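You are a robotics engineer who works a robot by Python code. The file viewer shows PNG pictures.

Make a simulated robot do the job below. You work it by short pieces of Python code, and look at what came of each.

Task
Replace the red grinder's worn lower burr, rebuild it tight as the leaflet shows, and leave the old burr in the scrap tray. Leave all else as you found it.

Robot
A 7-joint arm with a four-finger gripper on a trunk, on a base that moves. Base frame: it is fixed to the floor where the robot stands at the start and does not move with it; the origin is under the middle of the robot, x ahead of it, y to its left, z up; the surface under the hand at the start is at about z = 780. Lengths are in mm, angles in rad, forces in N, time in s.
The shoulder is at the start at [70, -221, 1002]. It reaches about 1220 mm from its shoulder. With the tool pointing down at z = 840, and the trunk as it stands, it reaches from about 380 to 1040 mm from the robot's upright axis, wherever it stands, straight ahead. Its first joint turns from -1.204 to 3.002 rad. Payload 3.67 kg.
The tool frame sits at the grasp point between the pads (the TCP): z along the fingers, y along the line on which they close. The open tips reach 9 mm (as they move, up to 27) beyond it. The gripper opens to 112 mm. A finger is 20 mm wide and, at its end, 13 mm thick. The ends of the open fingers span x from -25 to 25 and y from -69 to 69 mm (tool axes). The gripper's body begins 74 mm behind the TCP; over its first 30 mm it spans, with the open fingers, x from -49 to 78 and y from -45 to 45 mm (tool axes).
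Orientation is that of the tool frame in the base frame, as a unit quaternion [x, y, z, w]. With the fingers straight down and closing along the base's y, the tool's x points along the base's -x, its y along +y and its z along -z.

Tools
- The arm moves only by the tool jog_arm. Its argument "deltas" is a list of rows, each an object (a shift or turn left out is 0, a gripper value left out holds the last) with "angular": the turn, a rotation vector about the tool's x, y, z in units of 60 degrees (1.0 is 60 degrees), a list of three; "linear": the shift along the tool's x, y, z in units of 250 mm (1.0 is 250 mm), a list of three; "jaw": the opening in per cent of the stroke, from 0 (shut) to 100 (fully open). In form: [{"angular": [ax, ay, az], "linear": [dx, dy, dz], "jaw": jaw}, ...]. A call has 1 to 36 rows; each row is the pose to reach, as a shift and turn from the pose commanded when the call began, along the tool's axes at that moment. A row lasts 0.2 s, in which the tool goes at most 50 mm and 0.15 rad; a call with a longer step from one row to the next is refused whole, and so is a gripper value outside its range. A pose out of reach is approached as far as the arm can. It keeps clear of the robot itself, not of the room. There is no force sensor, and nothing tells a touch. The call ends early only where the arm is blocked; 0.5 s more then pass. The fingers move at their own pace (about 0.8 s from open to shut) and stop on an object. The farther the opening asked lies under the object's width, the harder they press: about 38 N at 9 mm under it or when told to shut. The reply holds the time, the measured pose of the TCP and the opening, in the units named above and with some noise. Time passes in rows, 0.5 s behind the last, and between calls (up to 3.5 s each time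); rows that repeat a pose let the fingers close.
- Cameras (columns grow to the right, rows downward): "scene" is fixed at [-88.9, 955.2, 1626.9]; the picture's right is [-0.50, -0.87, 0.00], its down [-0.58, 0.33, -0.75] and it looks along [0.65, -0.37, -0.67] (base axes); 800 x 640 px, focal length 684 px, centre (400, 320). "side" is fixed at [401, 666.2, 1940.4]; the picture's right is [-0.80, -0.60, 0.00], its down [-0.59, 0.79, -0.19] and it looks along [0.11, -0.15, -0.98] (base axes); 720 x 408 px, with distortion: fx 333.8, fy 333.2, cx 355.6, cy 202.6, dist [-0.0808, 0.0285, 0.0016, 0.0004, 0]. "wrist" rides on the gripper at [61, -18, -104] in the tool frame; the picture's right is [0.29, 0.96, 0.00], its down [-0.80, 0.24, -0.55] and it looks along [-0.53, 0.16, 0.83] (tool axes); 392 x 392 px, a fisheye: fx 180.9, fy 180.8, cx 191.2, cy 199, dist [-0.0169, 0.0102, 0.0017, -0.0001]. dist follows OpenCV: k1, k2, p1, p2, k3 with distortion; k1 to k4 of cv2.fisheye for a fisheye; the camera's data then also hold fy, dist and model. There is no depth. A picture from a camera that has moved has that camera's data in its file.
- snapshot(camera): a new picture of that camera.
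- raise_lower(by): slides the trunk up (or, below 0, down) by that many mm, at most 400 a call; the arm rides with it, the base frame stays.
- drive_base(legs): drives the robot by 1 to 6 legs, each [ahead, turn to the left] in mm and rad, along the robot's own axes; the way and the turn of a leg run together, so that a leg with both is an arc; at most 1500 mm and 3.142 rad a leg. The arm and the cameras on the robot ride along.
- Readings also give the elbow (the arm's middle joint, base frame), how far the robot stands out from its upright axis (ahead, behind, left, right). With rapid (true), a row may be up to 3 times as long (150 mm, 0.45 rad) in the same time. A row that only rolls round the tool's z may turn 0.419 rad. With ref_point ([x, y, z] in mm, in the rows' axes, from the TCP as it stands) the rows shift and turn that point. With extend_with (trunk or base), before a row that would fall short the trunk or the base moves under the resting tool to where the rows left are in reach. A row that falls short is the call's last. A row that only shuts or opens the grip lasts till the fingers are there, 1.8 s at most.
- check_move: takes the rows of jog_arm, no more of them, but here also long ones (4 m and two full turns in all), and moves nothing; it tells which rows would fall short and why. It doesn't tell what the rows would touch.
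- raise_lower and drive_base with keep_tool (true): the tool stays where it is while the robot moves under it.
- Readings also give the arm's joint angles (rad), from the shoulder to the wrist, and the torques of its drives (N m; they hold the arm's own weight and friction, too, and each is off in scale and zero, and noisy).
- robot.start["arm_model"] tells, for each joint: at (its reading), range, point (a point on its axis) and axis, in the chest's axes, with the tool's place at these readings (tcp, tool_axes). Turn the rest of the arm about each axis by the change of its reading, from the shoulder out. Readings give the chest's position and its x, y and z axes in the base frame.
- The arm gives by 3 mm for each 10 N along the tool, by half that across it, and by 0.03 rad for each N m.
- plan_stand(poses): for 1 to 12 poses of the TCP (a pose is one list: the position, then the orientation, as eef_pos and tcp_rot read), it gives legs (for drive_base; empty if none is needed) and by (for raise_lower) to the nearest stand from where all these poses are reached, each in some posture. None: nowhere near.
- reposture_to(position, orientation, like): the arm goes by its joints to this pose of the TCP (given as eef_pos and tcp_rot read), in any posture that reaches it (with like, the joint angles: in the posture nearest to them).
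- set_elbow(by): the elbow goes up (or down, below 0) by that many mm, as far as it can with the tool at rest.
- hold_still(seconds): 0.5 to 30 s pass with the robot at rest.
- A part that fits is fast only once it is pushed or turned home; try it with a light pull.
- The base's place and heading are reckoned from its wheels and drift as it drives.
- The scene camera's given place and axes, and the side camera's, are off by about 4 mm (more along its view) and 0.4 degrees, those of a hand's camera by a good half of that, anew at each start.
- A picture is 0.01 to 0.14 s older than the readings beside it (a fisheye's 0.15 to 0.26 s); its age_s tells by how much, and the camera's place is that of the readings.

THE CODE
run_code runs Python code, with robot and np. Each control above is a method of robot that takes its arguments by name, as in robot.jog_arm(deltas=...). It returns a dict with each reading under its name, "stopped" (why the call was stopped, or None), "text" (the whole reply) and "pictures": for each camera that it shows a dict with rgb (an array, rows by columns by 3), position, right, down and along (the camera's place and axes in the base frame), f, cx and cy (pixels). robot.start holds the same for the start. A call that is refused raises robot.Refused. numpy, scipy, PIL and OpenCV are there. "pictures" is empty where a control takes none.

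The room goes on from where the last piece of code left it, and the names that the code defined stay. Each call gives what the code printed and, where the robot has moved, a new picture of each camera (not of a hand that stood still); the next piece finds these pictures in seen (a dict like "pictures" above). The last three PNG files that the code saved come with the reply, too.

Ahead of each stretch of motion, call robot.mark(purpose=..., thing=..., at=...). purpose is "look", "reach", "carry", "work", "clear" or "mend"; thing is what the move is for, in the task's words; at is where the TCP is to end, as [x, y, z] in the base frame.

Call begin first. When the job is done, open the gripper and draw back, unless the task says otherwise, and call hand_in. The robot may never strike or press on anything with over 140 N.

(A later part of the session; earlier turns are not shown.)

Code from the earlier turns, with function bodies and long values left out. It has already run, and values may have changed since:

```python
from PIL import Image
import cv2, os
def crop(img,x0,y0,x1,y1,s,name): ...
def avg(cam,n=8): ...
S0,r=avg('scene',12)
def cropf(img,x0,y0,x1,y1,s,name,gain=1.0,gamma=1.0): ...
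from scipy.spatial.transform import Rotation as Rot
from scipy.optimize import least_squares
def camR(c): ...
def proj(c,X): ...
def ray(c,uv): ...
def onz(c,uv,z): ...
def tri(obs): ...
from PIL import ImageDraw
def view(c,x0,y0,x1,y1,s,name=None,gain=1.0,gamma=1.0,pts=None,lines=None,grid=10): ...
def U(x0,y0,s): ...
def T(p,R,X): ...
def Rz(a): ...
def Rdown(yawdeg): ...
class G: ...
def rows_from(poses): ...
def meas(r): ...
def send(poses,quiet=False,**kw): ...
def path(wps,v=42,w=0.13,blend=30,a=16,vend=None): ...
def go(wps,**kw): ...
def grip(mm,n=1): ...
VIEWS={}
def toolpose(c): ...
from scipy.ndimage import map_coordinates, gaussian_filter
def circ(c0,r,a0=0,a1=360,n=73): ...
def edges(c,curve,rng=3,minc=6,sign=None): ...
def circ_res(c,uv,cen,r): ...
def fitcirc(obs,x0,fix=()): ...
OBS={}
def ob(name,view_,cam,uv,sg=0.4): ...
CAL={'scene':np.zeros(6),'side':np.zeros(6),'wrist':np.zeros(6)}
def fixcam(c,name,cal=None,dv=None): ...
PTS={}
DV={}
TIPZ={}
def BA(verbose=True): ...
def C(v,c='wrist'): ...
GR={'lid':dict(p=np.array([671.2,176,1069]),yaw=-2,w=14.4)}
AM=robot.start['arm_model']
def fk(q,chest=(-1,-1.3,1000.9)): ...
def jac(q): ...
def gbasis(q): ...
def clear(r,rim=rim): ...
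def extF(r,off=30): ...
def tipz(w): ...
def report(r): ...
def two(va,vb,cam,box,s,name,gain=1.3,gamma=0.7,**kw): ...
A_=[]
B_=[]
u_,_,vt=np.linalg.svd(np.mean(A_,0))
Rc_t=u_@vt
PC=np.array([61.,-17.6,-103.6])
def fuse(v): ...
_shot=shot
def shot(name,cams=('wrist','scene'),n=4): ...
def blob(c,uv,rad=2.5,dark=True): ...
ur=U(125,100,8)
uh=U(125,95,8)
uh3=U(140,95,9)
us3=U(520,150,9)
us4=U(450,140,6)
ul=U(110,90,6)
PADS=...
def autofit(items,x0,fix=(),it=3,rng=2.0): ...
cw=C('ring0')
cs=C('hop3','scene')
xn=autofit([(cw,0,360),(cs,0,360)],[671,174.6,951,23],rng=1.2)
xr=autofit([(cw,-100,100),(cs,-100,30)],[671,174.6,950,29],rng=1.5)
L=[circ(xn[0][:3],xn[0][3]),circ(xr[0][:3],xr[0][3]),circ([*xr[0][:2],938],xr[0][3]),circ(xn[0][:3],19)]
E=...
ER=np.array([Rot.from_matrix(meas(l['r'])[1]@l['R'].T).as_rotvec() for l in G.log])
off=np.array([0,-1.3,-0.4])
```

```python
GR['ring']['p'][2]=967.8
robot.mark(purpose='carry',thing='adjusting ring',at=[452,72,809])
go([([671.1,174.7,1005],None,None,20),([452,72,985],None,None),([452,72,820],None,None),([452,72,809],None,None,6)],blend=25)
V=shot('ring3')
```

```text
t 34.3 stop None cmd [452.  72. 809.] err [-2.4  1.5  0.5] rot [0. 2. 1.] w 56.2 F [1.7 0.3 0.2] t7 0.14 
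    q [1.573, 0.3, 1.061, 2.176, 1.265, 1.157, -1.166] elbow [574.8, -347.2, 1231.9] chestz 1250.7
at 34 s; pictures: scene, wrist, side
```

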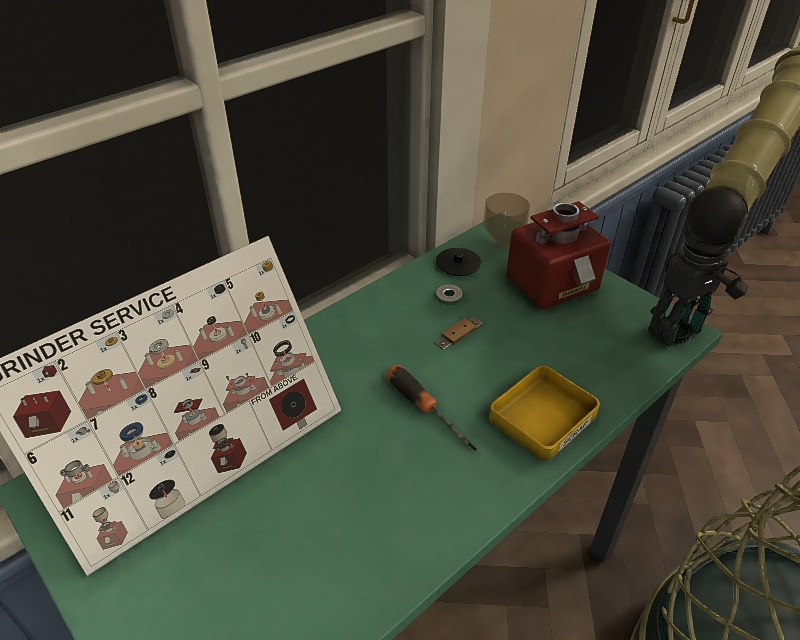

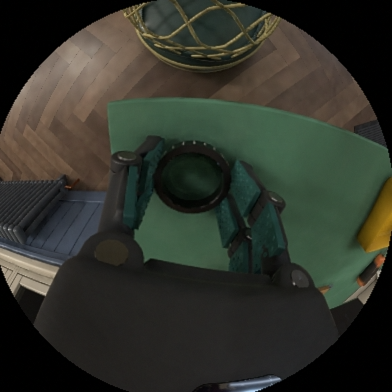

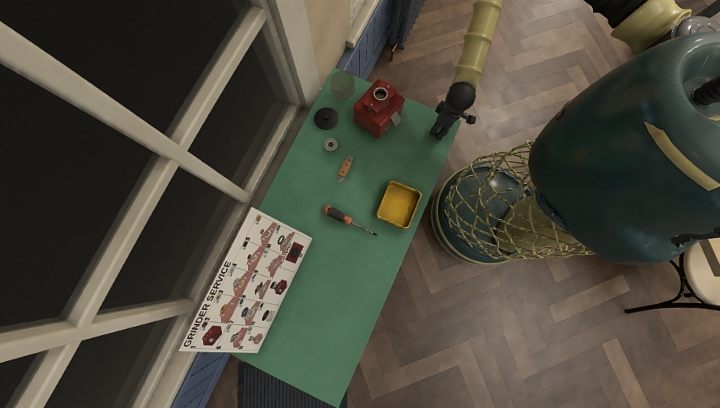

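```python
def ortho(c,cen,yaw,z,w,h,s,name=None,gain=1.3,gamma=0.7,grid=10):
    xs=(np.arange(int(w*s))-w*s/2)/s; ys=-(np.arange(int(h*s))-h*s/2)/s
    X,Y=np.meshgrid(xs,ys); a=np.radians(yaw)
    Pw=np.stack([cen[0]+X*np.cos(a)-Y*np.sin(a),cen[1]+X*np.sin(a)+Y*np.cos(a),z+0*X],-1).reshape(-1,3)
    uv=proj(c,Pw).reshape(*X.shape,2).astype(np.float32)
    im=cv2.remap(np.asarray(c['rgb'],np.float32),uv[...,0],uv[...,1],cv2.INTER_CUBIC)
    im=Image.fromarray((255*(np.clip(im*gain,0,255)/255)**gamma).astype(np.uint8)); d=ImageDraw.Draw(im)
    if grid:
        for g in range(-int(w/2//grid)*grid,int(w/2)+1,grid):
            u=w*s/2+g*s; d.line([u,0,u,6],fill=(255,255,0)); d.text((u+2,6),str(g),fill=(255,255,0)); d.line([u,h*s/2-2,u,h*s/2+2],fill=(0,255,255))
        for g in range(-int(h/2//grid)*grid,int(h/2)+1,grid):
            v=h*s/2-g*s; d.line([0,v,6,v],fill=(255,255,0)); d.text((8,v-5),str(g),fill=(255,255,0))
    if name: im.save(name)
    return im
def stack(ims,name,horiz=False):
    if horiz:
        im=Image.new('RGB',(sum(i.width for i in ims),max(i.height for i in ims))); o=0
        for i in ims: im.paste(i,(o,0)); o+=i.width
    else:
        im=Image.new('RGB',(max(i.width for i in ims),sum(i.height for i in ims))); o=0
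        for i in ims: im.paste(i,(0,o)); o+=i.height
    im.save(name)
cen=(512,552)
stack([ortho(c,cen,9.5,794,240,56,5) for c in (C('start','scene'),C('start','side'),C('start'),C('lid0'))],'a.png')
view(C('start','scene'),375,355,485,460,10,'b.png',1.5,0.7)
```

```text
at 34 s; pictures: a.png, b.png
```

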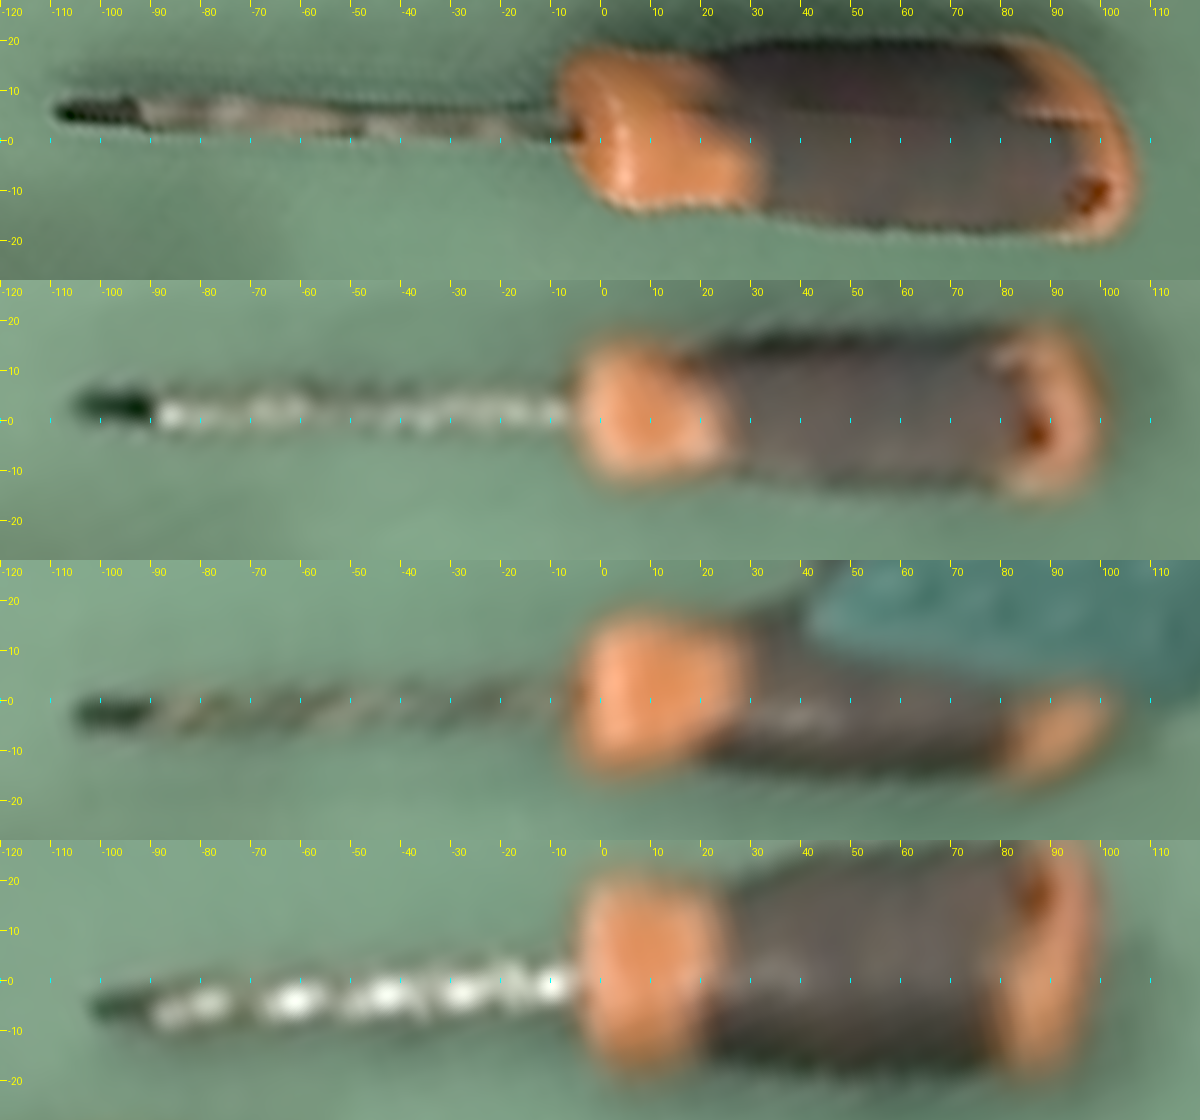

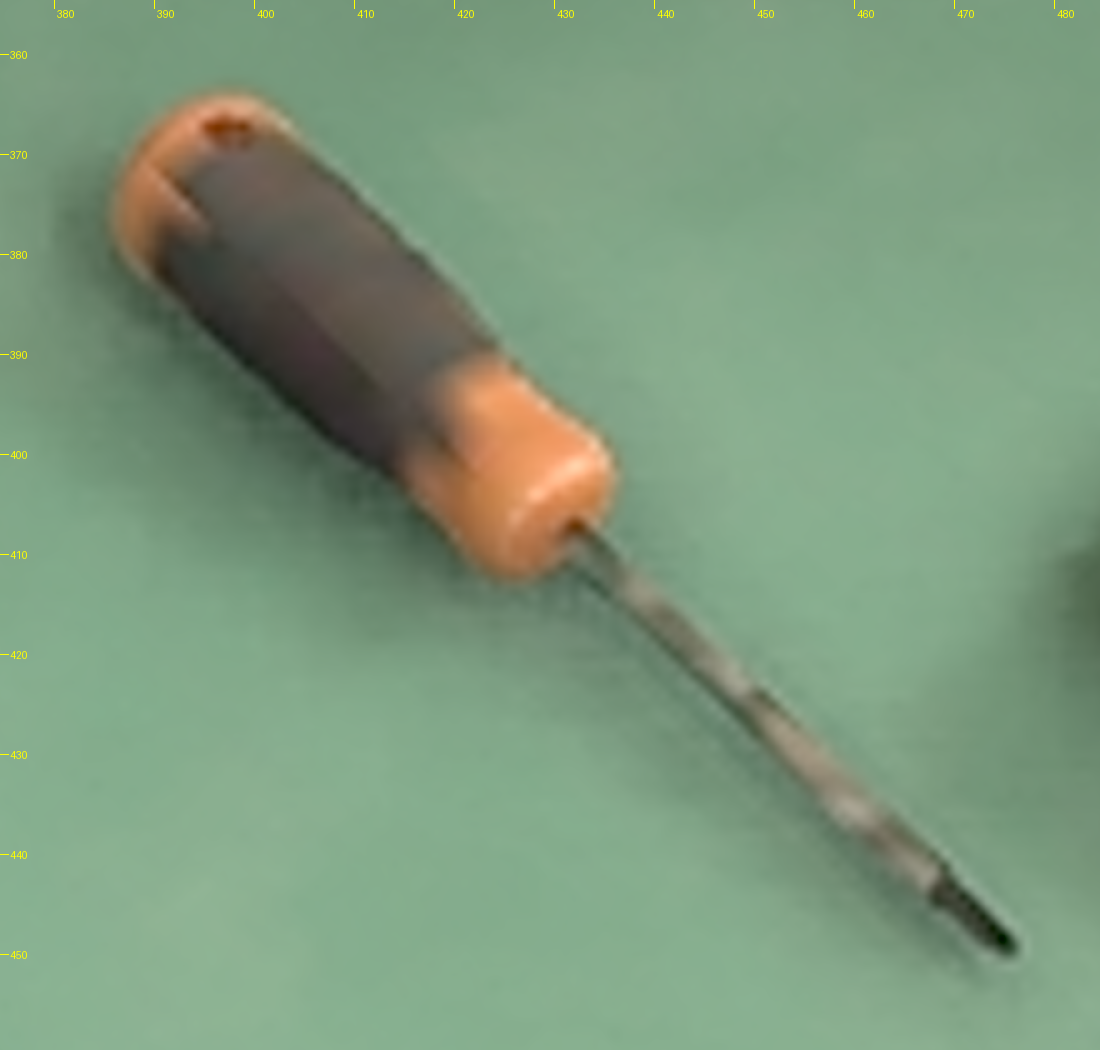

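```python
RNG=np.array(AM['range'])
def swivel(q,chest):
    p,R,P,A=fk(q,chest); s,e,w=P[1],P[3],P[5]; n=(w-s)/np.linalg.norm(w-s)
    up=np.array([0,0,1.])-n*n[2]; up/=np.linalg.norm(up); rt=np.cross(n,up); d=e-s
    return np.arctan2(d@up,d@rt)
def ik(p,R,sw,chest,q0):
    def f(q):
        a,B,_,_=fk(q,chest); return np.r_[(a-p)/200,Rot.from_matrix(B@R.T).as_rotvec(),swivel(q,chest)-sw]
    s=least_squares(f,q0); return s.x,np.abs(s.fun).max()
for l in G.log[::3]: print(round(np.degrees(swivel(l['r']['joint angles'],l['r']['chest position'])),1),end=' ')
SDyaw=9.5; ex=np.array([np.cos(np.radians(SDyaw)),np.sin(np.radians(SDyaw)),0]); ey=np.array([-ex[1],ex[0],0]); ez=np.array([0,0,1.])
def sdR(adeg):
    a=np.radians(adeg); z=-np.cos(a)*ex-np.sin(a)*ez; x=-np.sin(a)*ex+np.cos(a)*ez
    return np.array([x,np.cross(z,x),z]).T
def sdpose(adeg,s=52,h0=2.5,lat=1.0):
    R=sdR(adeg); a=np.radians(adeg)
    xa=(14.6-h0)/np.cos(a)-25
    Xa=np.array([*cen,0])+ex*s+ey*lat+ez*794.6
    return Xa-R@np.array([xa,0,27]),R
ch=G.last['chest position']
for adeg in (18,22,26,30):
    p,R=sdpose(adeg)
    for sw in (0,15,30,50):
        q,e=ik(p,R,np.radians(sw),ch,[1.5,-0.4,1.2,0.8,2.2,1.6,-1.5]); _,_,P,_=fk(q,ch)
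        seg=np.linspace(P[3],P[5],80)
        print(adeg,sw,p,q,round(e,3),'wrist',P[5],'clr',round(np.linalg.norm(seg[:,None]-circ([671,175,952],58)[None],axis=2).min()))
    print(robot.check_move(deltas=rows_from([(G.p+[0,0,150],G.R,60),(p+[0,0,150],R,60),(p,R,50)]))['text'])
```

```text
13.9 13.9 13.4 15.7 15.5 16.4 15.9 18 0 [584.71 565.18 814.62] [ 1.18 -0.71  1.18  0.15  2.53  1.79 -2.25] 0.28 wrist [721.85 480.13 953.33] clr 136
18 15 [584.71 565.18 814.62] [ 1.2  -0.72  0.93  0.15  2.79  1.79 -2.27] 0.28 wrist [721.85 480.13 953.33] clr 136
18 30 [584.71 565.18 814.62] [ 1.22 -0.73  0.68  0.15  3.05  1.78 -2.29] 0.28 wrist [721.85 480.13 953.33] clr 136
18 50 [584.71 565.18 814.62] [ 1.24 -0.75  0.33  0.15  3.41  1.78 -2.32] 0.28 wrist [721.85 480.13 953.33] clr 136
would fall short: row 2, 3 (row 2: joint 2 at its end (1 is at the shoulder); short by 140.0 mm and 0.349 rad; no clear posture reaches the last pose from here; with extend_with the robot looks for a place from which the rows are in reach)
22 0 [583.4  564.96 815.79] [ 1.19 -0.72  1.18  0.15  2.48  1.78 -2.27] 0.248 wrist [717.95 487.72 962.95] clr 145
22 15 [583.4  564.96 815.79] [ 1.21 -0.73  0.94  0.15  2.73  1.77 -2.29] 0.248 wrist [717.95 487.72 962.95] clr 145
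22 30 [583.4  564.96 815.79] [ 1.23 -0.74  0.68  0.15  3.    1.76 -2.31] 0.248 wrist [717.95 487.72 962.95] clr 145
22 50 [583.4  564.96 815.79] [ 1.25 -0.76  0.34  0.15  3.35  1.76 -2.34] 0.248 wrist [717.95 487.72 962.95] clr 145
would fall short: row 2, 3 (row 2: joint 2 at its end (1 is at the shoulder); short by 135.0 mm and 0.332 rad; no clear posture reaches the last pose from here; with extend_with the robot looks for a place from which the rows are in reach)
26 0 [582.07 564.74 816.81] [ 1.2  -0.73  1.19  0.15  2.43  1.76 -2.29] 0.225 wrist [713.59 495.2  971.81] clr 154
26 15 [582.07 564.74 816.81] [ 1.22 -0.74  0.94  0.15  2.68  1.75 -2.31] 0.225 wrist [713.59 495.2  971.81] clr 154
26 30 [582.07 564.74 816.81] [ 1.24 -0.75  0.69  0.15  2.94  1.74 -2.32] 0.225 wrist [713.59 495.2  971.81] clr 154
26 50 [582.07 564.74 816.81] [ 1.26 -0.77  0.35  0.15  3.3   1.74 -2.35] 0.225 wrist [713.59 495.19 971.8 ] clr 154
would fall short: row 2, 3 (row 2: joint 2 at its end (1 is at the shoulder); short by 131.0 mm and 0.297 rad; no clear posture reaches the last pose from here; with extend_with the robot looks for a place from which the rows are in reach)
30 0 [580.75 564.52 817.65] [ 1.21 -0.74  1.19  0.15  2.38  1.75 -2.3 ] 0.207 wrist [708.82 502.55 979.93] clr 163
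30 15 [580.75 564.52 817.65] [ 1.23 -0.75  0.95  0.15  2.64  1.73 -2.32] 0.207 wrist [708.82 502.55 979.93] clr 163
30 30 [580.75 564.52 817.65] [ 1.25 -0.76  0.7   0.15  2.9   1.73 -2.34] 0.207 wrist [708.82 502.55 979.93] clr 163
30 50 [580.75 564.52 817.65] [ 1.27 -0.78  0.35  0.15  3.25  1.72 -2.37] 0.207 wrist [708.82 502.55 979.93] clr 163
would fall short: row 2, 3 (row 2: joint 2 at its end (1 is at the shoulder); short by 127.0 mm and 0.262 rad; no clear posture reaches the last pose from here; with extend_with the robot looks for a place from which the rows are in reach)
at 34 s; pictures: scene, wrist, side
```

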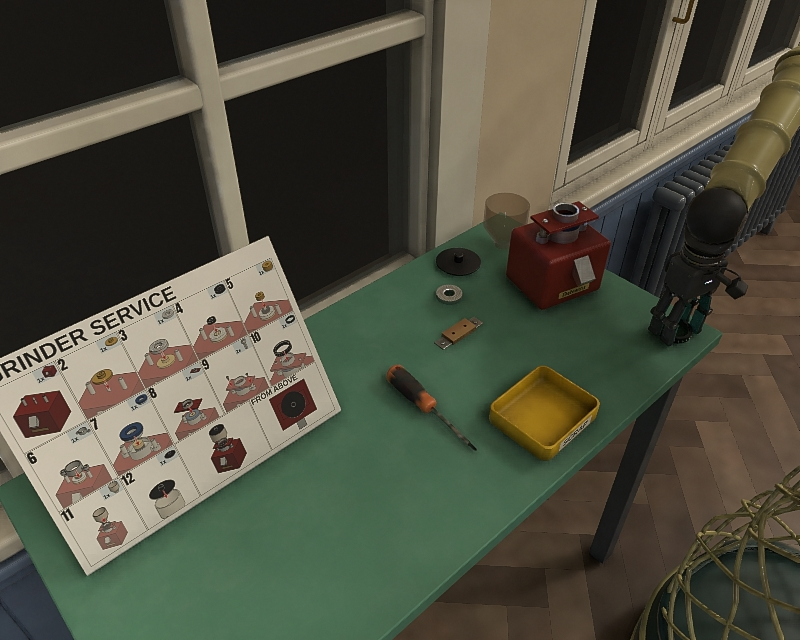

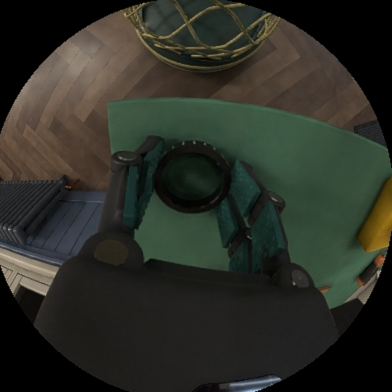

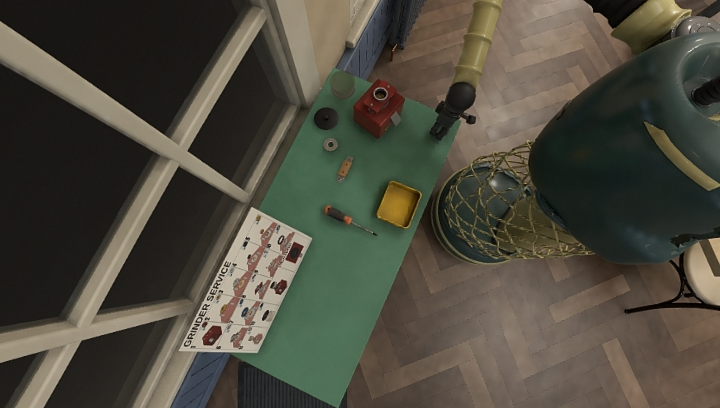

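```python
_fk0=fk
G.head=0.0
def fk(q,chest=None,head=None):
    chest=G.last['chest position'] if chest is None else chest
    H=Rz(G.head if head is None else head)
    p,R,P,A=_fk0(q,(0,0,0)); c=np.array(chest)
    return H@p+c,H@R,P@H.T+c,A@H.T
def swivel(q,chest,head=None):
    p,R,P,A=fk(q,chest,head); s,e,w=P[1],P[3],P[5]; n=(w-s)/np.linalg.norm(w-s)
    up=np.array([0,0,1.])-n*n[2]; up/=np.linalg.norm(up); rt=np.cross(n,up); d=e-s
    return np.arctan2(d@up,d@rt)
def ik(p,R,sw,chest,q0,head=None):
    def f(q):
        a,B,_,_=fk(q,chest,head); return np.r_[(a-p)/200,Rot.from_matrix(B@R.T).as_rotvec(),swivel(q,chest,head)-sw]
    s=least_squares(f,q0); return s.x,np.abs(s.fun).max()
def conepose(tip,phi,tipt=np.array([36.3,0,176.7]),al=17.6):
    a=np.radians(al); Rb=Rot.from_rotvec([0,-a,0]).as_matrix()   # takes the driver axis (sin a,0,cos a) to z
    R=Rdown(phi)@Rb
    return np.asarray(tip)-R@tipt,R
tests={'sd':sdpose(20),'ring':(np.array([452,72,809.]),Rdown(0)),'hop':(np.array([828,180,860.]),Rdown(0)),'lid':(np.array([818,298,817.]),Rdown(0)),'tray':(np.array([414,401,812.]),Rdown(0)),'gr':(np.array([671,175,940.]),Rdown(0))}
for head in (0.7,0.9,1.1):
  for cz in (1100,1250):
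    print('head',head,'chest',cz)
    ch=(0,-3,cz)
    for k,(p,R) in tests.items():
        q,e=ik(p,R,np.radians(16),ch,[1.6,0.4,1.3,1.4,1.8,1.4,-1.0],head); print('  ',k,q,round(e,3),'BAD' if ((q<RNG[:,0])|(q>RNG[:,1])).any() else '')
    qs=[]; q=[1.6,0.4,1.3,1.6,1.8,1.4,-1.0]
    for phi in range(0,361,30):
        q,e=ik(*conepose([669,130,940],phi),np.radians(16),ch,q,head); qs.append(q)
    print('   cone',np.min(qs,0),np.max(qs,0))
print(robot.plan_stand(poses=[[*tests['sd'][0],*Rot.from_matrix(tests['sd'][1]).as_quat()]])['text'])
```

```text
head 0.7 chest 1100
   sd [ 1.46  0.15  1.25  0.72  2.82  1.88 -2.04] 0.0 
   ring [ 2.    1.14  0.88  2.62  1.39  1.27 -1.  ] 0.0 BAD
   hop [ 1.93  1.02  1.05  1.74  1.72  1.33 -1.79] 0.0 
   lid [ 1.76  0.82  1.17  1.58  1.7   1.31 -1.72] 0.0 
   tray [ 1.75  0.45  1.24  2.07  1.59  1.27 -0.86] 0.0 
   gr [ 2.18  1.04  0.97  2.09  1.8   1.37 -1.51] 0.0 
   cone [ 2.35  0.92  0.48  1.84  1.8   1.22 -7.74] [ 2.93  1.11  1.06  2.23  2.33  1.85 -1.45]
head 0.7 chest 1250
   sd [ 1.23 -0.11  1.12  0.15  2.8   2.06 -2.29] 0.004 BAD
   ring [ 1.52  1.11  0.97  2.49  1.02  1.21 -0.95] 0.0 
   hop [ 1.63  1.01  1.16  1.68  1.56  1.21 -1.77] 0.0 
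   lid [ 1.53  0.78  1.21  1.5   1.57  1.18 -1.72] 0.0 
   tray [ 1.57  0.4   1.12  1.98  1.38  1.16 -0.83] 0.0 
   gr [ 1.86  1.05  1.03  2.08  1.55  1.25 -1.45] 0.0 
   cone [ 2.13  0.97  0.46  1.93  1.53  1.07 -7.6 ] [ 2.71  1.22  1.05  2.34  2.13  1.7  -1.32]
head 0.9 chest 1100
   sd [ 1.48  0.47  1.26  0.98  2.82  1.76 -2.01] 0.0 
   ring [ 2.58  1.37  0.24  2.7   1.34  1.28 -1.  ] 0.0 BAD
   hop [ 2.27  1.27  0.69  1.83  1.71  1.33 -1.78] 0.0 
   lid [ 1.88  1.09  1.04  1.7   1.68  1.3  -1.68] 0.0 
   tray [ 1.79  0.68  1.18  2.18  1.57  1.27 -0.78] 0.0 
   gr [ 5.81  1.91 -2.69  2.18  1.79  1.37 -1.5 ] 0.0 BAD
   cone [ 5.89  2.01 -3.31  1.93  1.83  1.22 -7.75] [ 6.68  2.07 -2.51  2.3   2.35  1.84 -1.47]
head 0.9 chest 1250
   sd [ 1.28  0.35  1.28  0.72  2.73  1.8  -2.17] 0.0 
   ring [ 1.36  1.4   1.07  2.56  0.93  1.24 -0.96] 0.0 BAD
   hop [ 1.7   1.29  1.07  1.78  1.53  1.2  -1.75] 0.0 
   lid [ 1.53  1.06  1.21  1.62  1.53  1.17 -1.68] 0.0 
   tray [ 1.57  0.64  1.09  2.09  1.32  1.16 -0.74] 0.0 
   gr [ 2.17  1.31  0.7   2.17  1.53  1.25 -1.44] 0.0 
   cone [ 2.51  1.18 -0.42  2.03  1.53  1.07 -7.61] [ 3.56  1.26  0.65  2.42  2.13  1.69 -1.32]
head 1.1 chest 1100
   sd [ 1.48  0.78  1.27  1.16  2.81  1.68 -2.  ] 0.0 
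   ring [ 0.94  1.85  1.83  2.77  1.3   1.29 -1.06] 0.0 BAD
   hop [ 0.26  1.78  2.67  1.91  1.7   1.32 -1.79] 0.0 BAD
   lid [ 5.42  1.8  -2.52  1.79  1.66  1.29 -1.68] 0.0 BAD
   tray [ 1.86  0.93  1.08  2.28  1.53  1.26 -0.72] 0.0 
   gr [ 0.43  1.91  2.67  2.26  1.79  1.36 -1.53] 0.0 BAD
   cone [ 3.36  0.88 -0.61  2.    1.85  1.22 -7.8 ] [ 3.94  1.11 -0.01  2.36  2.36  1.83 -1.51]
head 1.1 chest 1250
   sd [ 1.26  0.67  1.34  0.95  2.72  1.7  -2.14] 0.0 
   ring [ 1.88  1.74  0.51  2.62  0.86  1.26 -1.03] 0.0 BAD
   hop [ 0.2   1.61  2.57  1.85  1.5   1.2  -1.76] 0.0 BAD
   lid [ 1.51  1.35  1.22  1.71  1.5   1.17 -1.66] 0.0 
   tray [ 1.57  0.89  1.07  2.19  1.26  1.17 -0.68] 0.0 
   gr [ 0.48  1.74  2.36  2.25  1.5   1.25 -1.45] 0.0 
   cone [ 3.31  1.01 -0.96  2.1   1.53  1.06 -7.65] [ 4.06  1.25 -0.19  2.48  2.13  1.68 -1.36]
legs: [[0.0, 0.927], [375.0, 0.0], [0.0, -0.927]]
by: 0.0
at 34 s; pictures: scene, wrist, side
```

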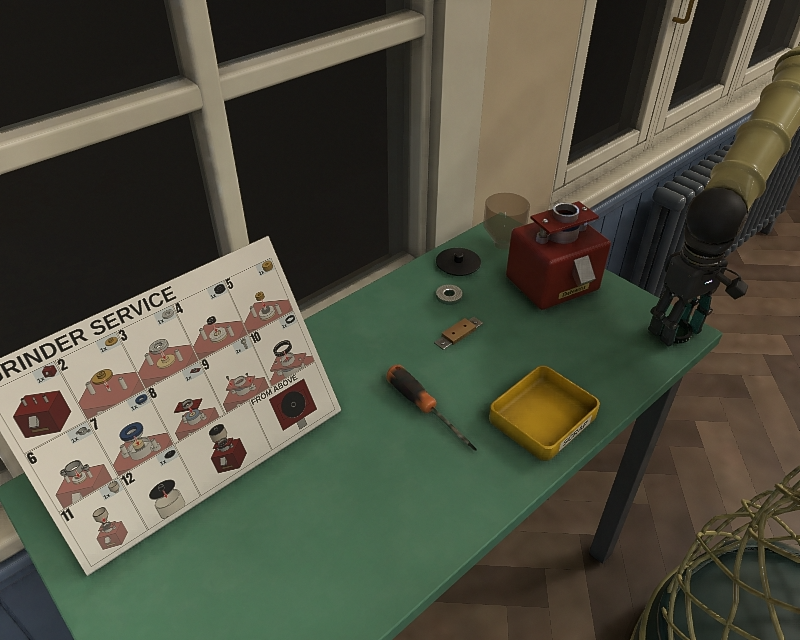

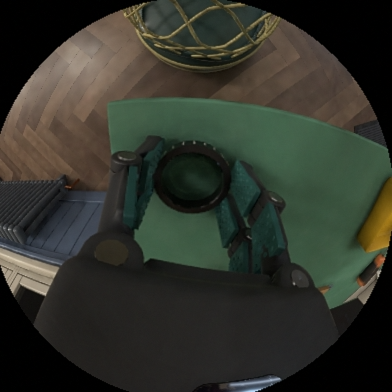

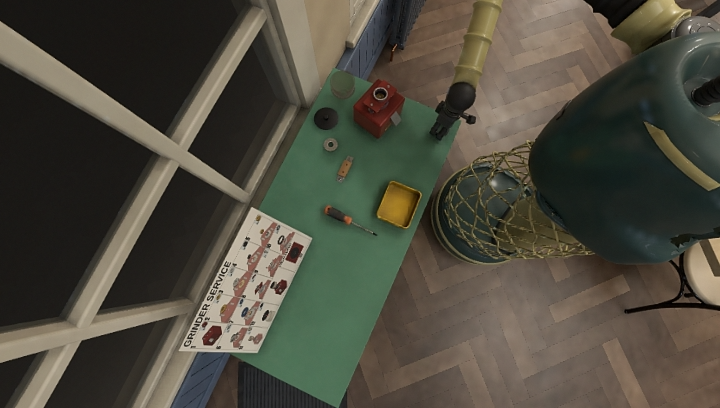

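```python
cD=C('start','side')
print('chair',onz(cD,[(626,310),(655,245)],0),onz(cD,[(626,310)],900),onz(cD,[(685,270)],450),onz(cD,[(688,245)],750))
head=0.15; ch=(-18,365,1250)
for k,(p,R) in tests.items():
    q,e=ik(p,R,np.radians(16),ch,[1.6,0.4,1.3,1.4,1.8,1.4,-1.0],head); print('  ',k,q,round(e,3),'BAD' if ((q<RNG[:,0])|(q>RNG[:,1])).any() else '')
for tip in ([669,130,940],[643,410,792]):
    qs=[]; q=[1.6,0.4,1.3,1.6,1.8,1.4,-1.0]
    for phi in range(0,361,30):
        q,e=ik(*conepose(tip,phi),np.radians(16),ch,q,head); qs.append(q)
    print('   cone',np.min(qs,0),np.max(qs,0))
sd_,_=avg('side',2)
view(fixcam(sd_,'side'),360,0,720,408,3,'a.png',1.1,0.8,lines=[circ([-18,365,100],290),circ([0,0,100],290),circ([-18,365,1000],290)],grid=50)
```

```text
chair [[-1018.08   -70.37     0.  ]
 [ -985.2   -516.95     0.  ]] [[-360.72  271.28  900.  ]] [[-833.43 -225.4   450.  ]] [[-553.87 -137.31  750.  ]]
   sd [ 1.34  0.07  1.15  1.03  2.55  1.87 -2.26] 0.0 
   ring [ 1.5   1.41  1.05  2.39  1.11  1.19 -1.92] 0.0 
   hop [ 1.6   0.83  1.2   1.56  1.6   1.22 -2.27] 0.0 
   lid [ 1.53  0.65  1.2   1.52  1.56  1.18 -2.12] 0.0 
   tray [ 1.57  0.53  1.02  2.33  1.17  1.18 -1.11] 0.0 
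   gr [ 1.83  1.02  1.06  2.02  1.57  1.25 -2.02] 0.0 
   cone [ 2.08  0.92  0.62  1.81  1.52  1.08 -8.26] [ 2.53  1.19  1.08  2.23  2.13  1.71 -1.98]
   cone [ 1.73  0.45  1.15  1.74  1.25  0.97 -7.68] [ 1.8   0.77  1.24  2.17  1.97  1.59 -1.4 ]
at 34 s; pictures: a.png
```

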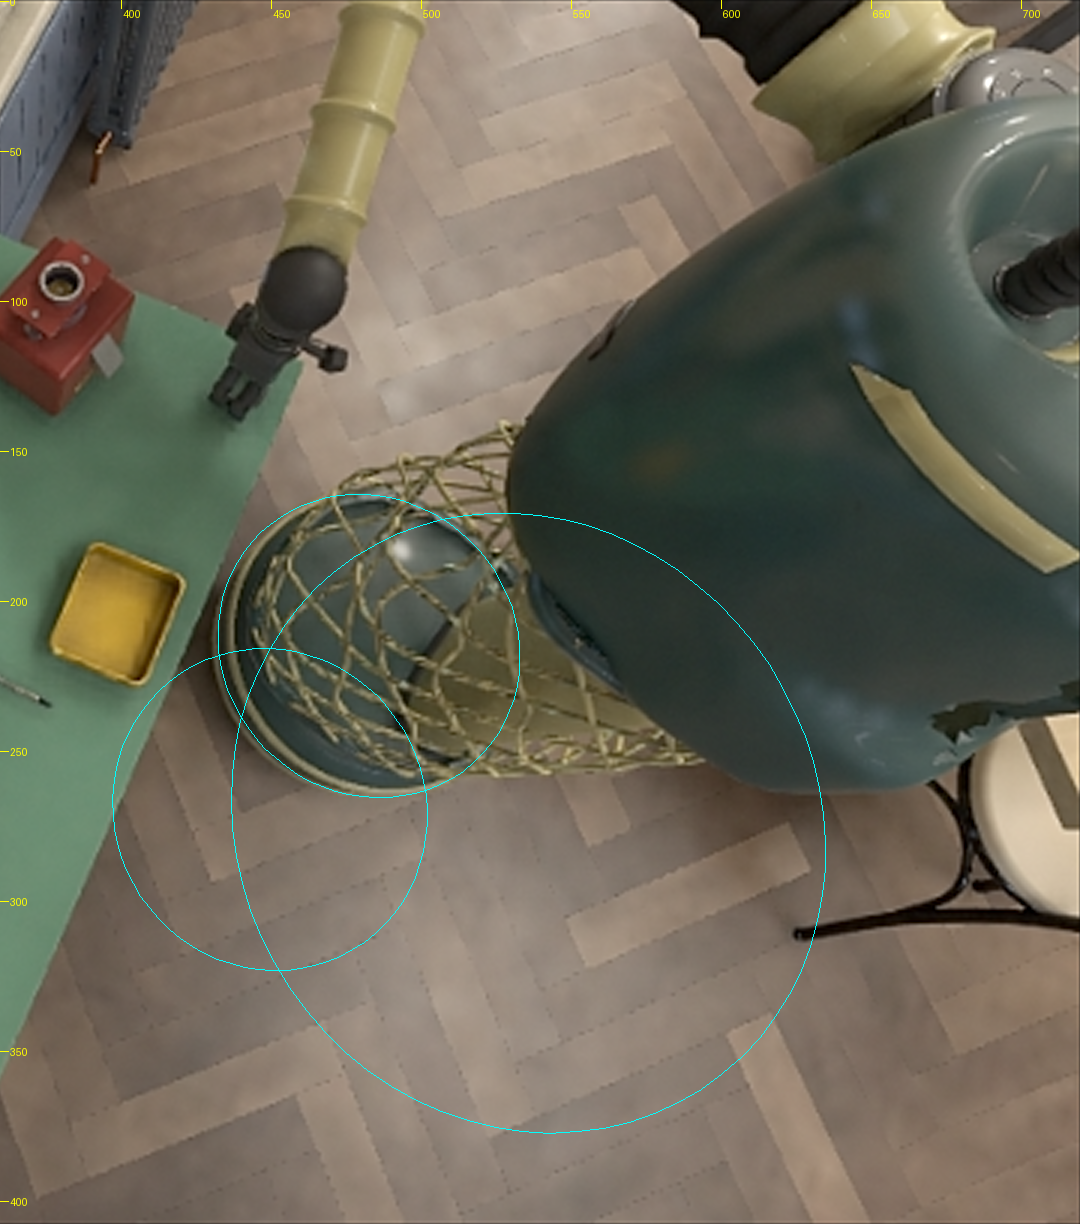

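```python
GR['ring']['park']=np.array([450.3,73.0,809.4])
robot.mark(purpose='clear',thing='adjusting ring',at=[452,72,1020])
grip(70)
go([([452,72,860],None,70),([470,90,1020],None,56)])
V=shot('pre_drive',('wrist','scene','side'))
robot.mark(purpose='reach',thing='screwdriver',at=[440,470,1020])
r=robot.drive_base(legs=[[0,1.62],[330,0],[0,-1.5]]); G.last=r; print(r['text'])
```

```text
t 34.9 stop None cmd [452.  72. 809.] err [-2.2  1.   0.4] rot [0. 2. 1.] w 69.4 F [1.9 0.4 0.2] t7 0.04 
    q [1.573, 0.3, 1.061, 2.176, 1.265, 1.157, -1.168] elbow [574.8, -347.2, 1231.9] chestz 1250.7
t 37.1 stop None cmd [ 470.   90. 1020.] err [ 0.2  1.1 -0.3] rot [-0. -4.  1.] w 55.6 F [ 0.9 -0.2  2.7] t7 0.14 
    q [1.831, 0.347, 1.312, 2.231, 1.663, 1.292, -1.269] elbow [559.2, -364.0, 1369.8] chestz 1251.1
time_s: 46.8
eef_pos: [435.0, 479.6, 1019.5]
tcp_rot: [-0.051, 0.999, 0.002, 0.0]
gripper_width: 55.6
joint angles: [1.831, 0.349, 1.311, 2.231, 1.663, 1.288, -1.269]
joint torques: [45.96, -1.01, 15.98, 0.41, -0.08, -0.04, 0.17]
elbow: [585.0, 41.1, 1372.8]
trunk travel left (down, up): [-699.0, 141.0]
robot x, y, heading: [-17.4, 327.9, 0.14]
stands out: [636.0, 280.0, 300.0, 451.0]
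chest position: [-18.7, 325.4, 1251.8]
chest axes: [[0.9906, 0.1369, 0.0], [-0.1369, 0.9906, 0.0006], [0.0001, -0.0006, 1.0]]
at 47 s; pictures: scene, wrist, side
```

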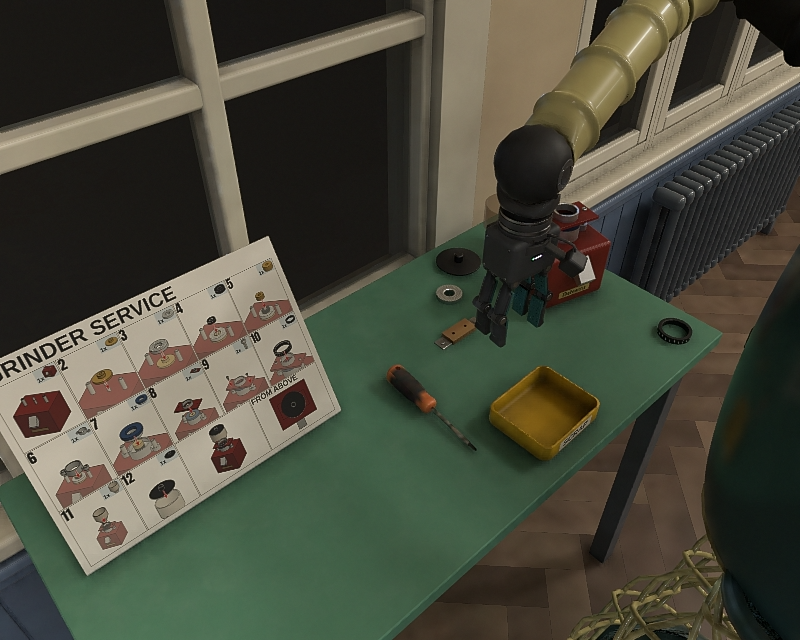

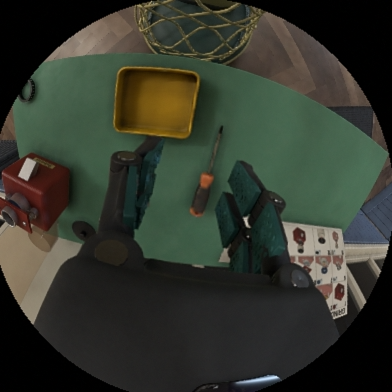

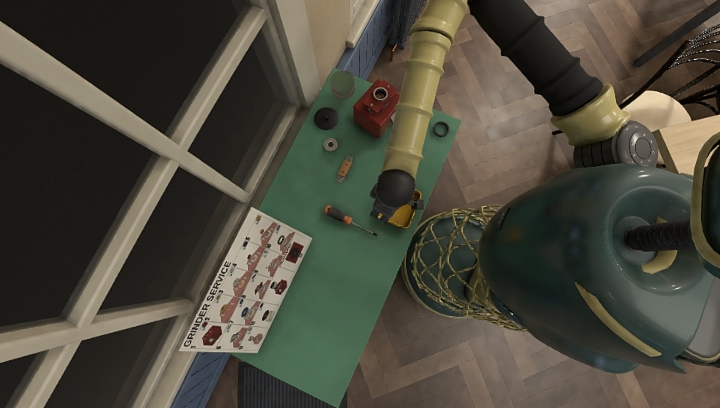

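```python
ODO=np.zeros(3)   # reading -> world: shift x,y (mm) and turn (mrad) about ODO_C
ODO_C=np.array([600.,300,0])
def odoT(p,R,o=None):
    o=ODO if o is None else o; H=Rz(o[2]*1e-3)
    return H@(np.asarray(p)-ODO_C)+ODO_C+[o[0],o[1],0],H@R
def meas_raw(r): return np.array(r['eef_pos']),Rot.from_quat(r['tcp_rot']).as_matrix()
def meas(r):
    p,R=meas_raw(r)
    return odoT(p,R) if r['time_s']>40 else (p,R)
def fuse(v):
    if 'wrist' not in v: return
    if 'raw' not in v: v['raw']=v['wrist']
    p1,R1=toolpose(v['raw'])
    if v['r']['time_s']>40: p1,R1=odoT(p1,R1)
    p2,R2=meas(v['r'])
    R=Rot.from_matrix(np.array([R1,R2])).mean().as_matrix(); p=(p1+p2)/2
    c=dict(v['raw']); c['position']=p+R@PC; c['right'],c['down'],c['along']=Rc_t@R.T; v['wrist']=c; v['pt']=p; v['Rt']=R
r0=VIEWS['pre_drive']['r']; print(r0['chest position'],r0['chest axes'])
G.head=np.arctan2(0.1369,0.9906); dh=G.head-np.arctan2(r0['chest axes'][0][1],r0['chest axes'][0][0])
c0=np.array(r0['chest position']); c1=np.array(G.last['chest position']); c1[2]=c0[2]
G.p=Rz(dh)@(G.p-c0)+c1; G.R=Rz(dh)@G.R
report(G.last)
V=shot('drv',('wrist','scene','side'),6)
Xs=np.array([PTS[k] for k in PTS])
view(C('drv'),0,40,260,260,4.5,'a.png',1.2,0.75,pts=Xs)
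view(C('drv','scene'),460,220,600,360,7,'b.png',1.4,0.7,lines=[T(V['pt'],V['Rt'],[[xa,27.8*sy,-15],[xa,27.8*sy,25],[xb,27.8*sy,25],[xb,27.8*sy,-15]]) for sy in (1,-1) for xa,xb in ((5,25),(-5,-25))])
```

```text
[0.6, -0.4, 1251.1] [[1.0, 0.0, -0.0002], [0.0, 1.0, 0.0001], [0.0002, -0.0001, 1.0]]
t 46.8 stop None cmd [ 433.91  479.21 1020.  ] err [ 1.09  0.39 -0.5 ] rot [ 4.  0. -0.] w 55.6 F [ 1.  -0.2  0.6] t7 0.17 
    q [1.831, 0.349, 1.311, 2.231, 1.663, 1.288, -1.269] elbow [585.0, 41.1, 1372.8] chestz 1251.8
at 47 s; pictures: a.png, b.png
```

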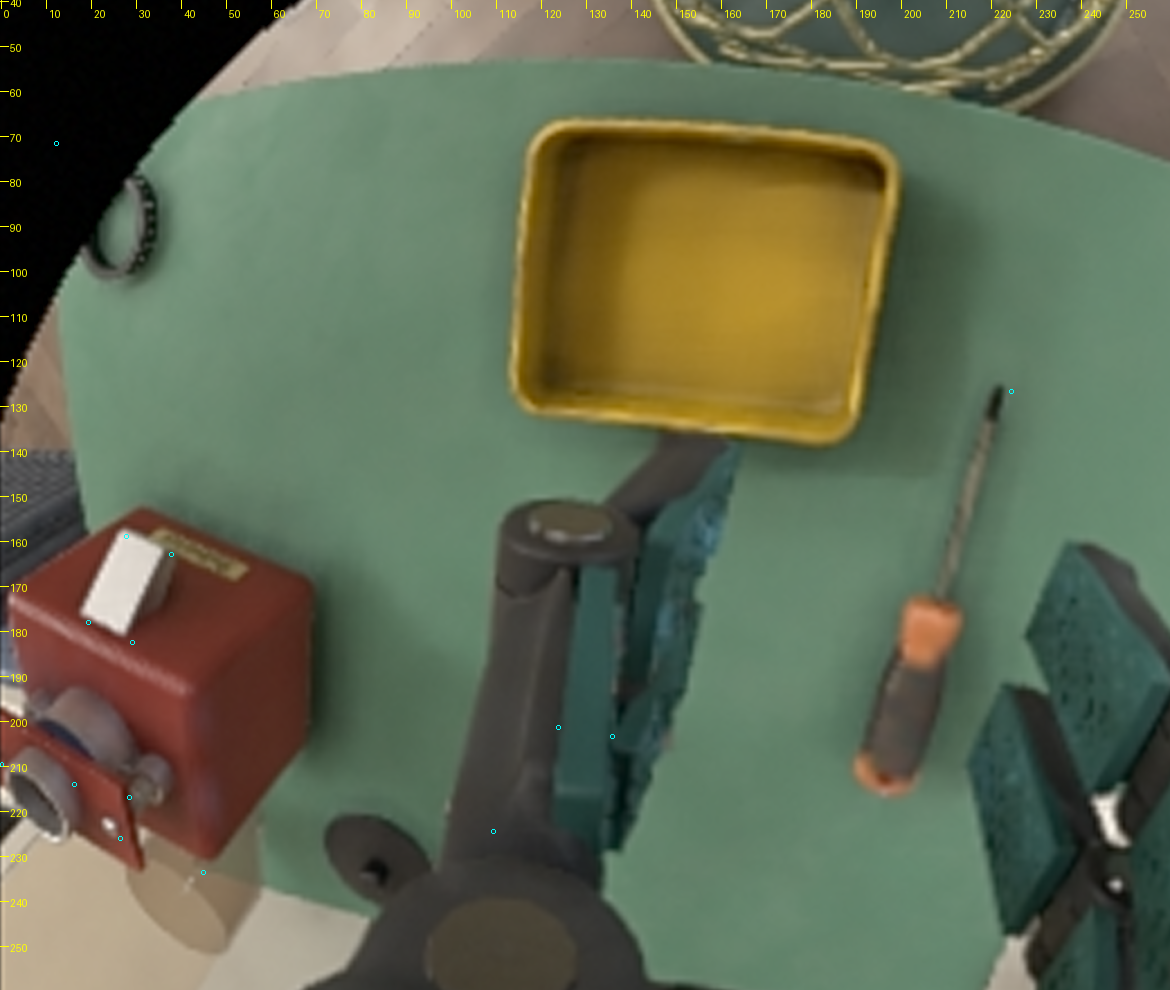

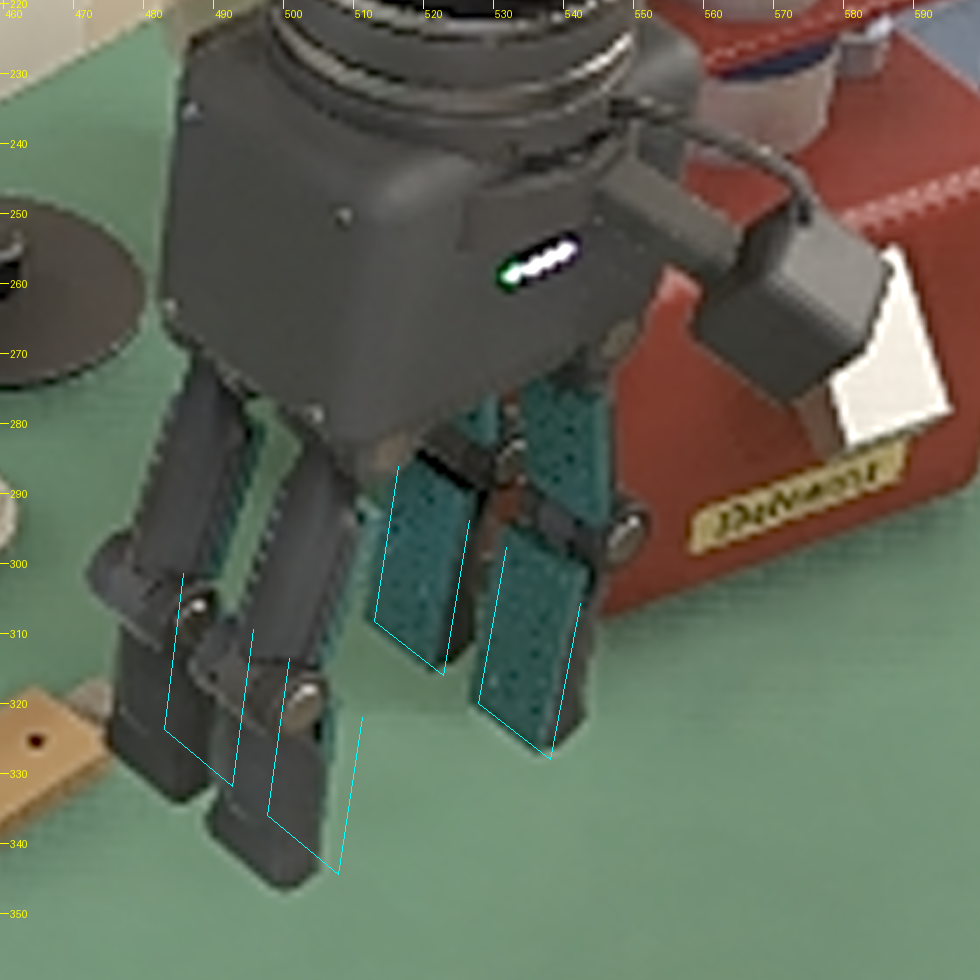

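```python
ud=U(0,40,4.5); ue=U(460,220,7)
for k,q in dict(tip=(1001,385),spoutBR=(120,529),spoutBL=(166,547),spoutTR=(81,615),spoutTL=(125,635),screw1=(109,824)).items(): ob(k,'drv','wrist',ud(*q),.5)
PADS+=[('drv','scene',ue(370,619),-25,-1,55.6),('drv','scene',ue(474,703),5,-1,55.6),('drv','scene',ue(546,759),25,-1,55.6)]
def BA(verbose=True,short=False):
    global ODO
    names=[k for k in OBS if len(OBS[k])>1]
    vs=sorted({v for k in names for (v,c) in OBS[k] if c=='wrist'}|{p[0] for p in PADS})
    ws=sorted({p[5] for p in PADS})
    X0=[PTS[k] if k in PTS else tri([(C(v,c),o[0]) for (v,c),o in OBS[k].items()])[0] for k in names]
    x0=np.r_[CAL['scene'],CAL['side'],CAL['wrist'],np.zeros(3),np.zeros(6*len(vs)),np.ravel(X0),[tipz(w) for w in ws],[0.]*len(ws)]
    def unpack(x):
        cal={'scene':x[:6],'side':x[6:12],'wrist':x[12:18]}; o=x[18:21]; i=21
        dv={v:x[i+6*j:i+6*j+6] for j,v in enumerate(vs)}; i+=6*len(vs)
        X={k:x[i+3*j:i+3*j+3] for j,k in enumerate(names)}; i+=3*len(names)
        return cal,dv,X,dict(zip(ws,x[i:i+len(ws)])),dict(zip(ws,x[i+len(ws):])),o
    def f(x,lab=None):
        cal,dv,X,tz,dw,o=unpack(x); res=[cal['scene']/[3,3,6,5,5,5],cal['side']/[3,3,6,5,5,5],cal['wrist']/[2,2,3,3,3,3],(o+ODO)/[20,20,30]]
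        cs={}; tp={}
        for v in vs:
            res.append(dv[v]/[.45,.45,.55,1,1,1])
            p,R=VIEWS[v]['pt'],VIEWS[v]['Rt']; cp=p+R@PC
            if VIEWS[v]['r']['time_s']>40: cp,R=odoT(cp,R,o)
            cp=cp+dv[v][:3]; R=Rot.from_rotvec(dv[v][3:]*1e-3).as_matrix()@R; tp[v]=(cp-R@PC,R)
            c=dict(VIEWS[v]['wrist']); c['position']=cp; c['right'],c['down'],c['along']=Rc_t@R.T; cs[v,'wrist']=fixcam(c,'wrist',cal)
        fx={c:fixcam(VIEWS['start'][c],c,cal) for c in('scene','side')}
        Cc=lambda v,c: cs[v,c] if c=='wrist' else fx[c]
        for k in names:
            for (v,c),(uv,sg) in OBS[k].items():
                e=proj(Cc(v,c),X[k])[0]-uv; res.append(e/sg)
                if lab is not None and np.abs(e/sg).max()>2: lab.append((k,v,c,e.round(2)))
        for v,c,uv,px,sd,w in PADS:
            e=proj(Cc(v,c),T(*tp[v],[px,sd*(w+dw[w])/2,tz[w]]))[0]-uv; res.append(e/0.7)
            if lab is not None and np.abs(e).max()>1.7: lab.append(('pad',v,c,px,sd,e.round(2)))
        res.append(np.array(list(dw.values()))/1.5); res.append([(tz[w]-tipz(w))/0.7 for w in ws])
        return np.concatenate(res)
    s=least_squares(f,x0,loss='soft_l1',f_scale=1.5)
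    cal,dv,X,tz,dw,o=unpack(s.x); sd=unpack(np.sqrt(np.diag(np.linalg.inv(s.jac.T@s.jac))))
    CAL.update(cal); DV.update(dv); PTS.update(X); TIPZ.update(tz)
    ODO=ODO+o; G.p,G.R=odoT(G.p,G.R,o)
    for v in VIEWS.values(): fuse(v)
    if verbose:
        for k in cal: print(k,cal[k],'+-',sd[0][k])
        print('ODO',ODO,'+-',sd[5])
        for k in names:
            if not short or k in short: print(k,X[k],'+-',sd[2][k])
        lab=[]; f(s.x,lab); [print('  ',l) for l in lab]
BA()
stack([ortho(c,cen,9.5,794,240,56,5) for c in (C('start','side'),C('drv'))],'a.png')
```

```text
scene [-2.17  1.29  2.77 -2.63  0.17 -5.2 ] +- [2.38 2.32 3.23 1.99 1.98 2.28]
side [-0.92  0.18 -2.76 -0.27  0.2  -0.31] +- [2.59 2.64 3.63 2.34 2.33 2.76]
wrist [-1.47 -1.35  0.72 -1.39  0.21 -0.11] +- [0.33 0.42 0.8  2.27 2.01 1.73]
ODO [ 1.42  4.96 10.07] +- [1.2  1.31 3.41]
screw1 [672.97 219.08 941.48] +- [0.56 0.45 1.  ]
knobtop [ 671.78  174.32 1052.57] +- [0.78 0.57 1.22]
spoutTL [609.78 194.4  885.58] +- [1.23 1.16 1.68]
spoutTR [608.66 163.07 886.94] +- [1.31 1.32 1.79]
spoutBL [579.6  195.01 852.57] +- [0.84 0.76 1.31]
spoutBR [578.19 163.49 853.94] +- [0.83 0.79 1.34]
burr [740.95 369.36 787.22] +- [2.05 1.45 2.42]
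h1 [646.62 396.54 788.75] +- [0.88 0.86 1.21]
h2 [640.28 425.65 789.19] +- [0.91 0.91 1.23]
tip [408.71 534.86 785.73] +- [1.35 1.31 1.82]
tabcornerFar [931.88 107.56 777.35] +- [3.22 2.8  3.5 ]
tabcornerNear [407.32  -5.88 779.31] +- [1.27 2.41 3.09]
screw2 [669.16 130.18 941.47] +- [0.79 0.74 1.37]
spindle [672.38 175.26 927.4 ] +- [2.35 0.79 6.7 ]
plateFL [644.35 231.17 938.36] +- [0.7  0.71 1.29]
plateFR [639.22 122.03 937.44] +- [0.83 0.89 1.64]
   ('screw1', 'drv', 'wrist', array([-1.68, -0.7 ]))
   ('spoutTL', 'drv', 'wrist', array([-1.72, -1.86]))
   ('spoutTR', 'drv', 'wrist', array([-1.54, -1.97]))
   ('spoutBL', 'drv', 'wrist', array([-1.77, -1.74]))
   ('spoutBR', 'drv', 'wrist', array([-1.26, -1.92]))
   ('tip', 'drv', 'wrist', array([-1.34,  0.43]))
   ('pad', 'drv', 'scene', -25, -1, array([-2.49,  1.31]))
   ('pad', 'drv', 'scene', 5, -1, array([-2.18,  0.82]))
   ('pad', 'drv', 'scene', 25, -1, array([-2.04,  0.74]))
at 47 s; pictures: a.png
```

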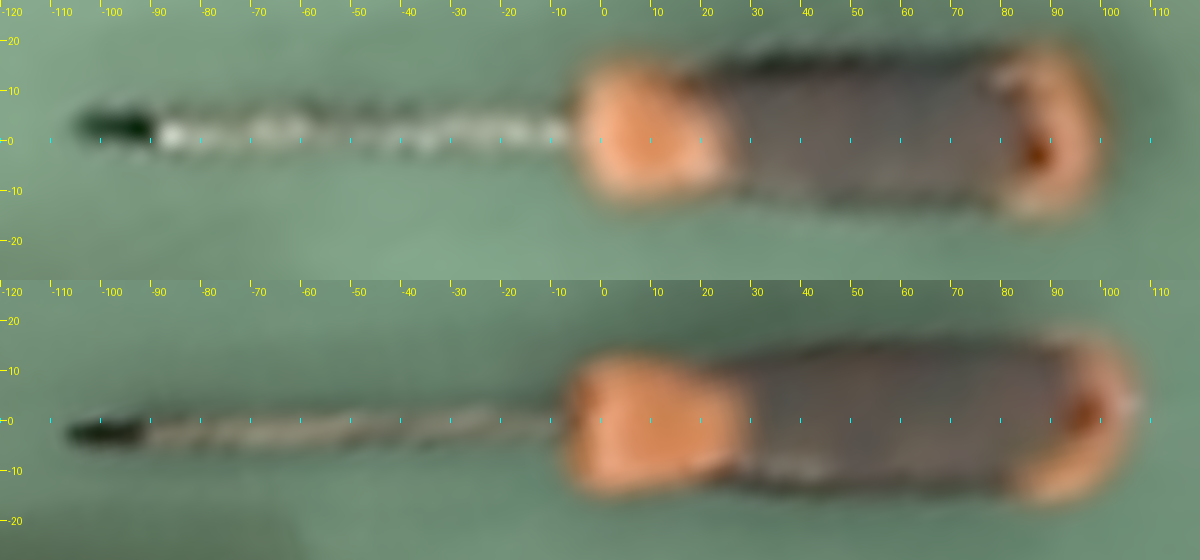

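```python
for k in OBS: OBS[k].pop(('drv','wrist'),None)
PADS=[p for p in PADS if p[0]!='drv']
G.p,G.R=odoT(G.p,G.R,-ODO); ODO=np.zeros(3)
for v in VIEWS.values(): fuse(v)
BA(short=['screw1','screw2','h1','h2','tip']); report(G.last)
tx=np.array([np.cos(np.radians(12.2)),np.sin(np.radians(12.2)),0]); ty=np.array([-tx[1],tx[0],0]); tc=PTS['tabcornerFar']
p,R=sdpose(20); wc=p-R[:,2]*221; print('wrist',wc,'behind back edge',(wc-tc)@tx)
L=[np.array([tc+tx*d+ty*s+ez*h for s in np.linspace(0,900,10)]) for d,h in ((0,0),(40,0),(80,0))]
view(C('start','scene'),200,130,520,380,4,'a.png',1.3,0.7,lines=L,grid=20)
view(C('start','side'),200,50,360,280,5,'b.png',1.3,0.7,lines=L+[circ(wc,50)])
view(C('lid3'),0,150,392,330,3,'c.png',1.3,0.7,lines=L,grid=20)
```

```text
scene [-1.11  0.08  3.13 -3.31 -0.46 -4.78] +- [2.29 2.4  3.28 2.01 1.9  2.25]
side [-0.89  0.14 -2.99 -0.33  0.27 -0.03] +- [2.58 2.64 3.67 2.35 2.33 2.76]
wrist [-1.53 -1.18  0.27 -0.8   0.44  0.43] +- [0.37 0.42 0.84 2.23 2.23 1.81]
ODO [ 0. -0.  0.] +- [20. 20. 30.]
screw1 [672.87 219.14 941.82] +- [0.57 0.47 1.04]
h1 [646.34 396.5  789.4 ] +- [0.88 0.89 1.25]
h2 [640.   425.58 789.87] +- [0.91 0.95 1.27]
tip [408.69 535.36 787.14] +- [1.38 1.41 1.94]
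screw2 [668.99 130.14 941.68] +- [0.79 0.75 1.38]
t 46.8 stop None cmd [ 433.96  479.19 1020.  ] err [ 1.04  0.41 -0.5 ] rot [ 4.  0. -0.] w 55.6 F [ 1.  -0.2  0.6] t7 0.17 
    q [1.831, 0.349, 1.311, 2.231, 1.663, 1.288, -1.269] elbow [585.0, 41.1, 1372.8] chestz 1251.8
wrist [788.88 599.35 890.81] behind back edge -35.7387475425324
at 47 s; pictures: a.png, b.png, c.png
```

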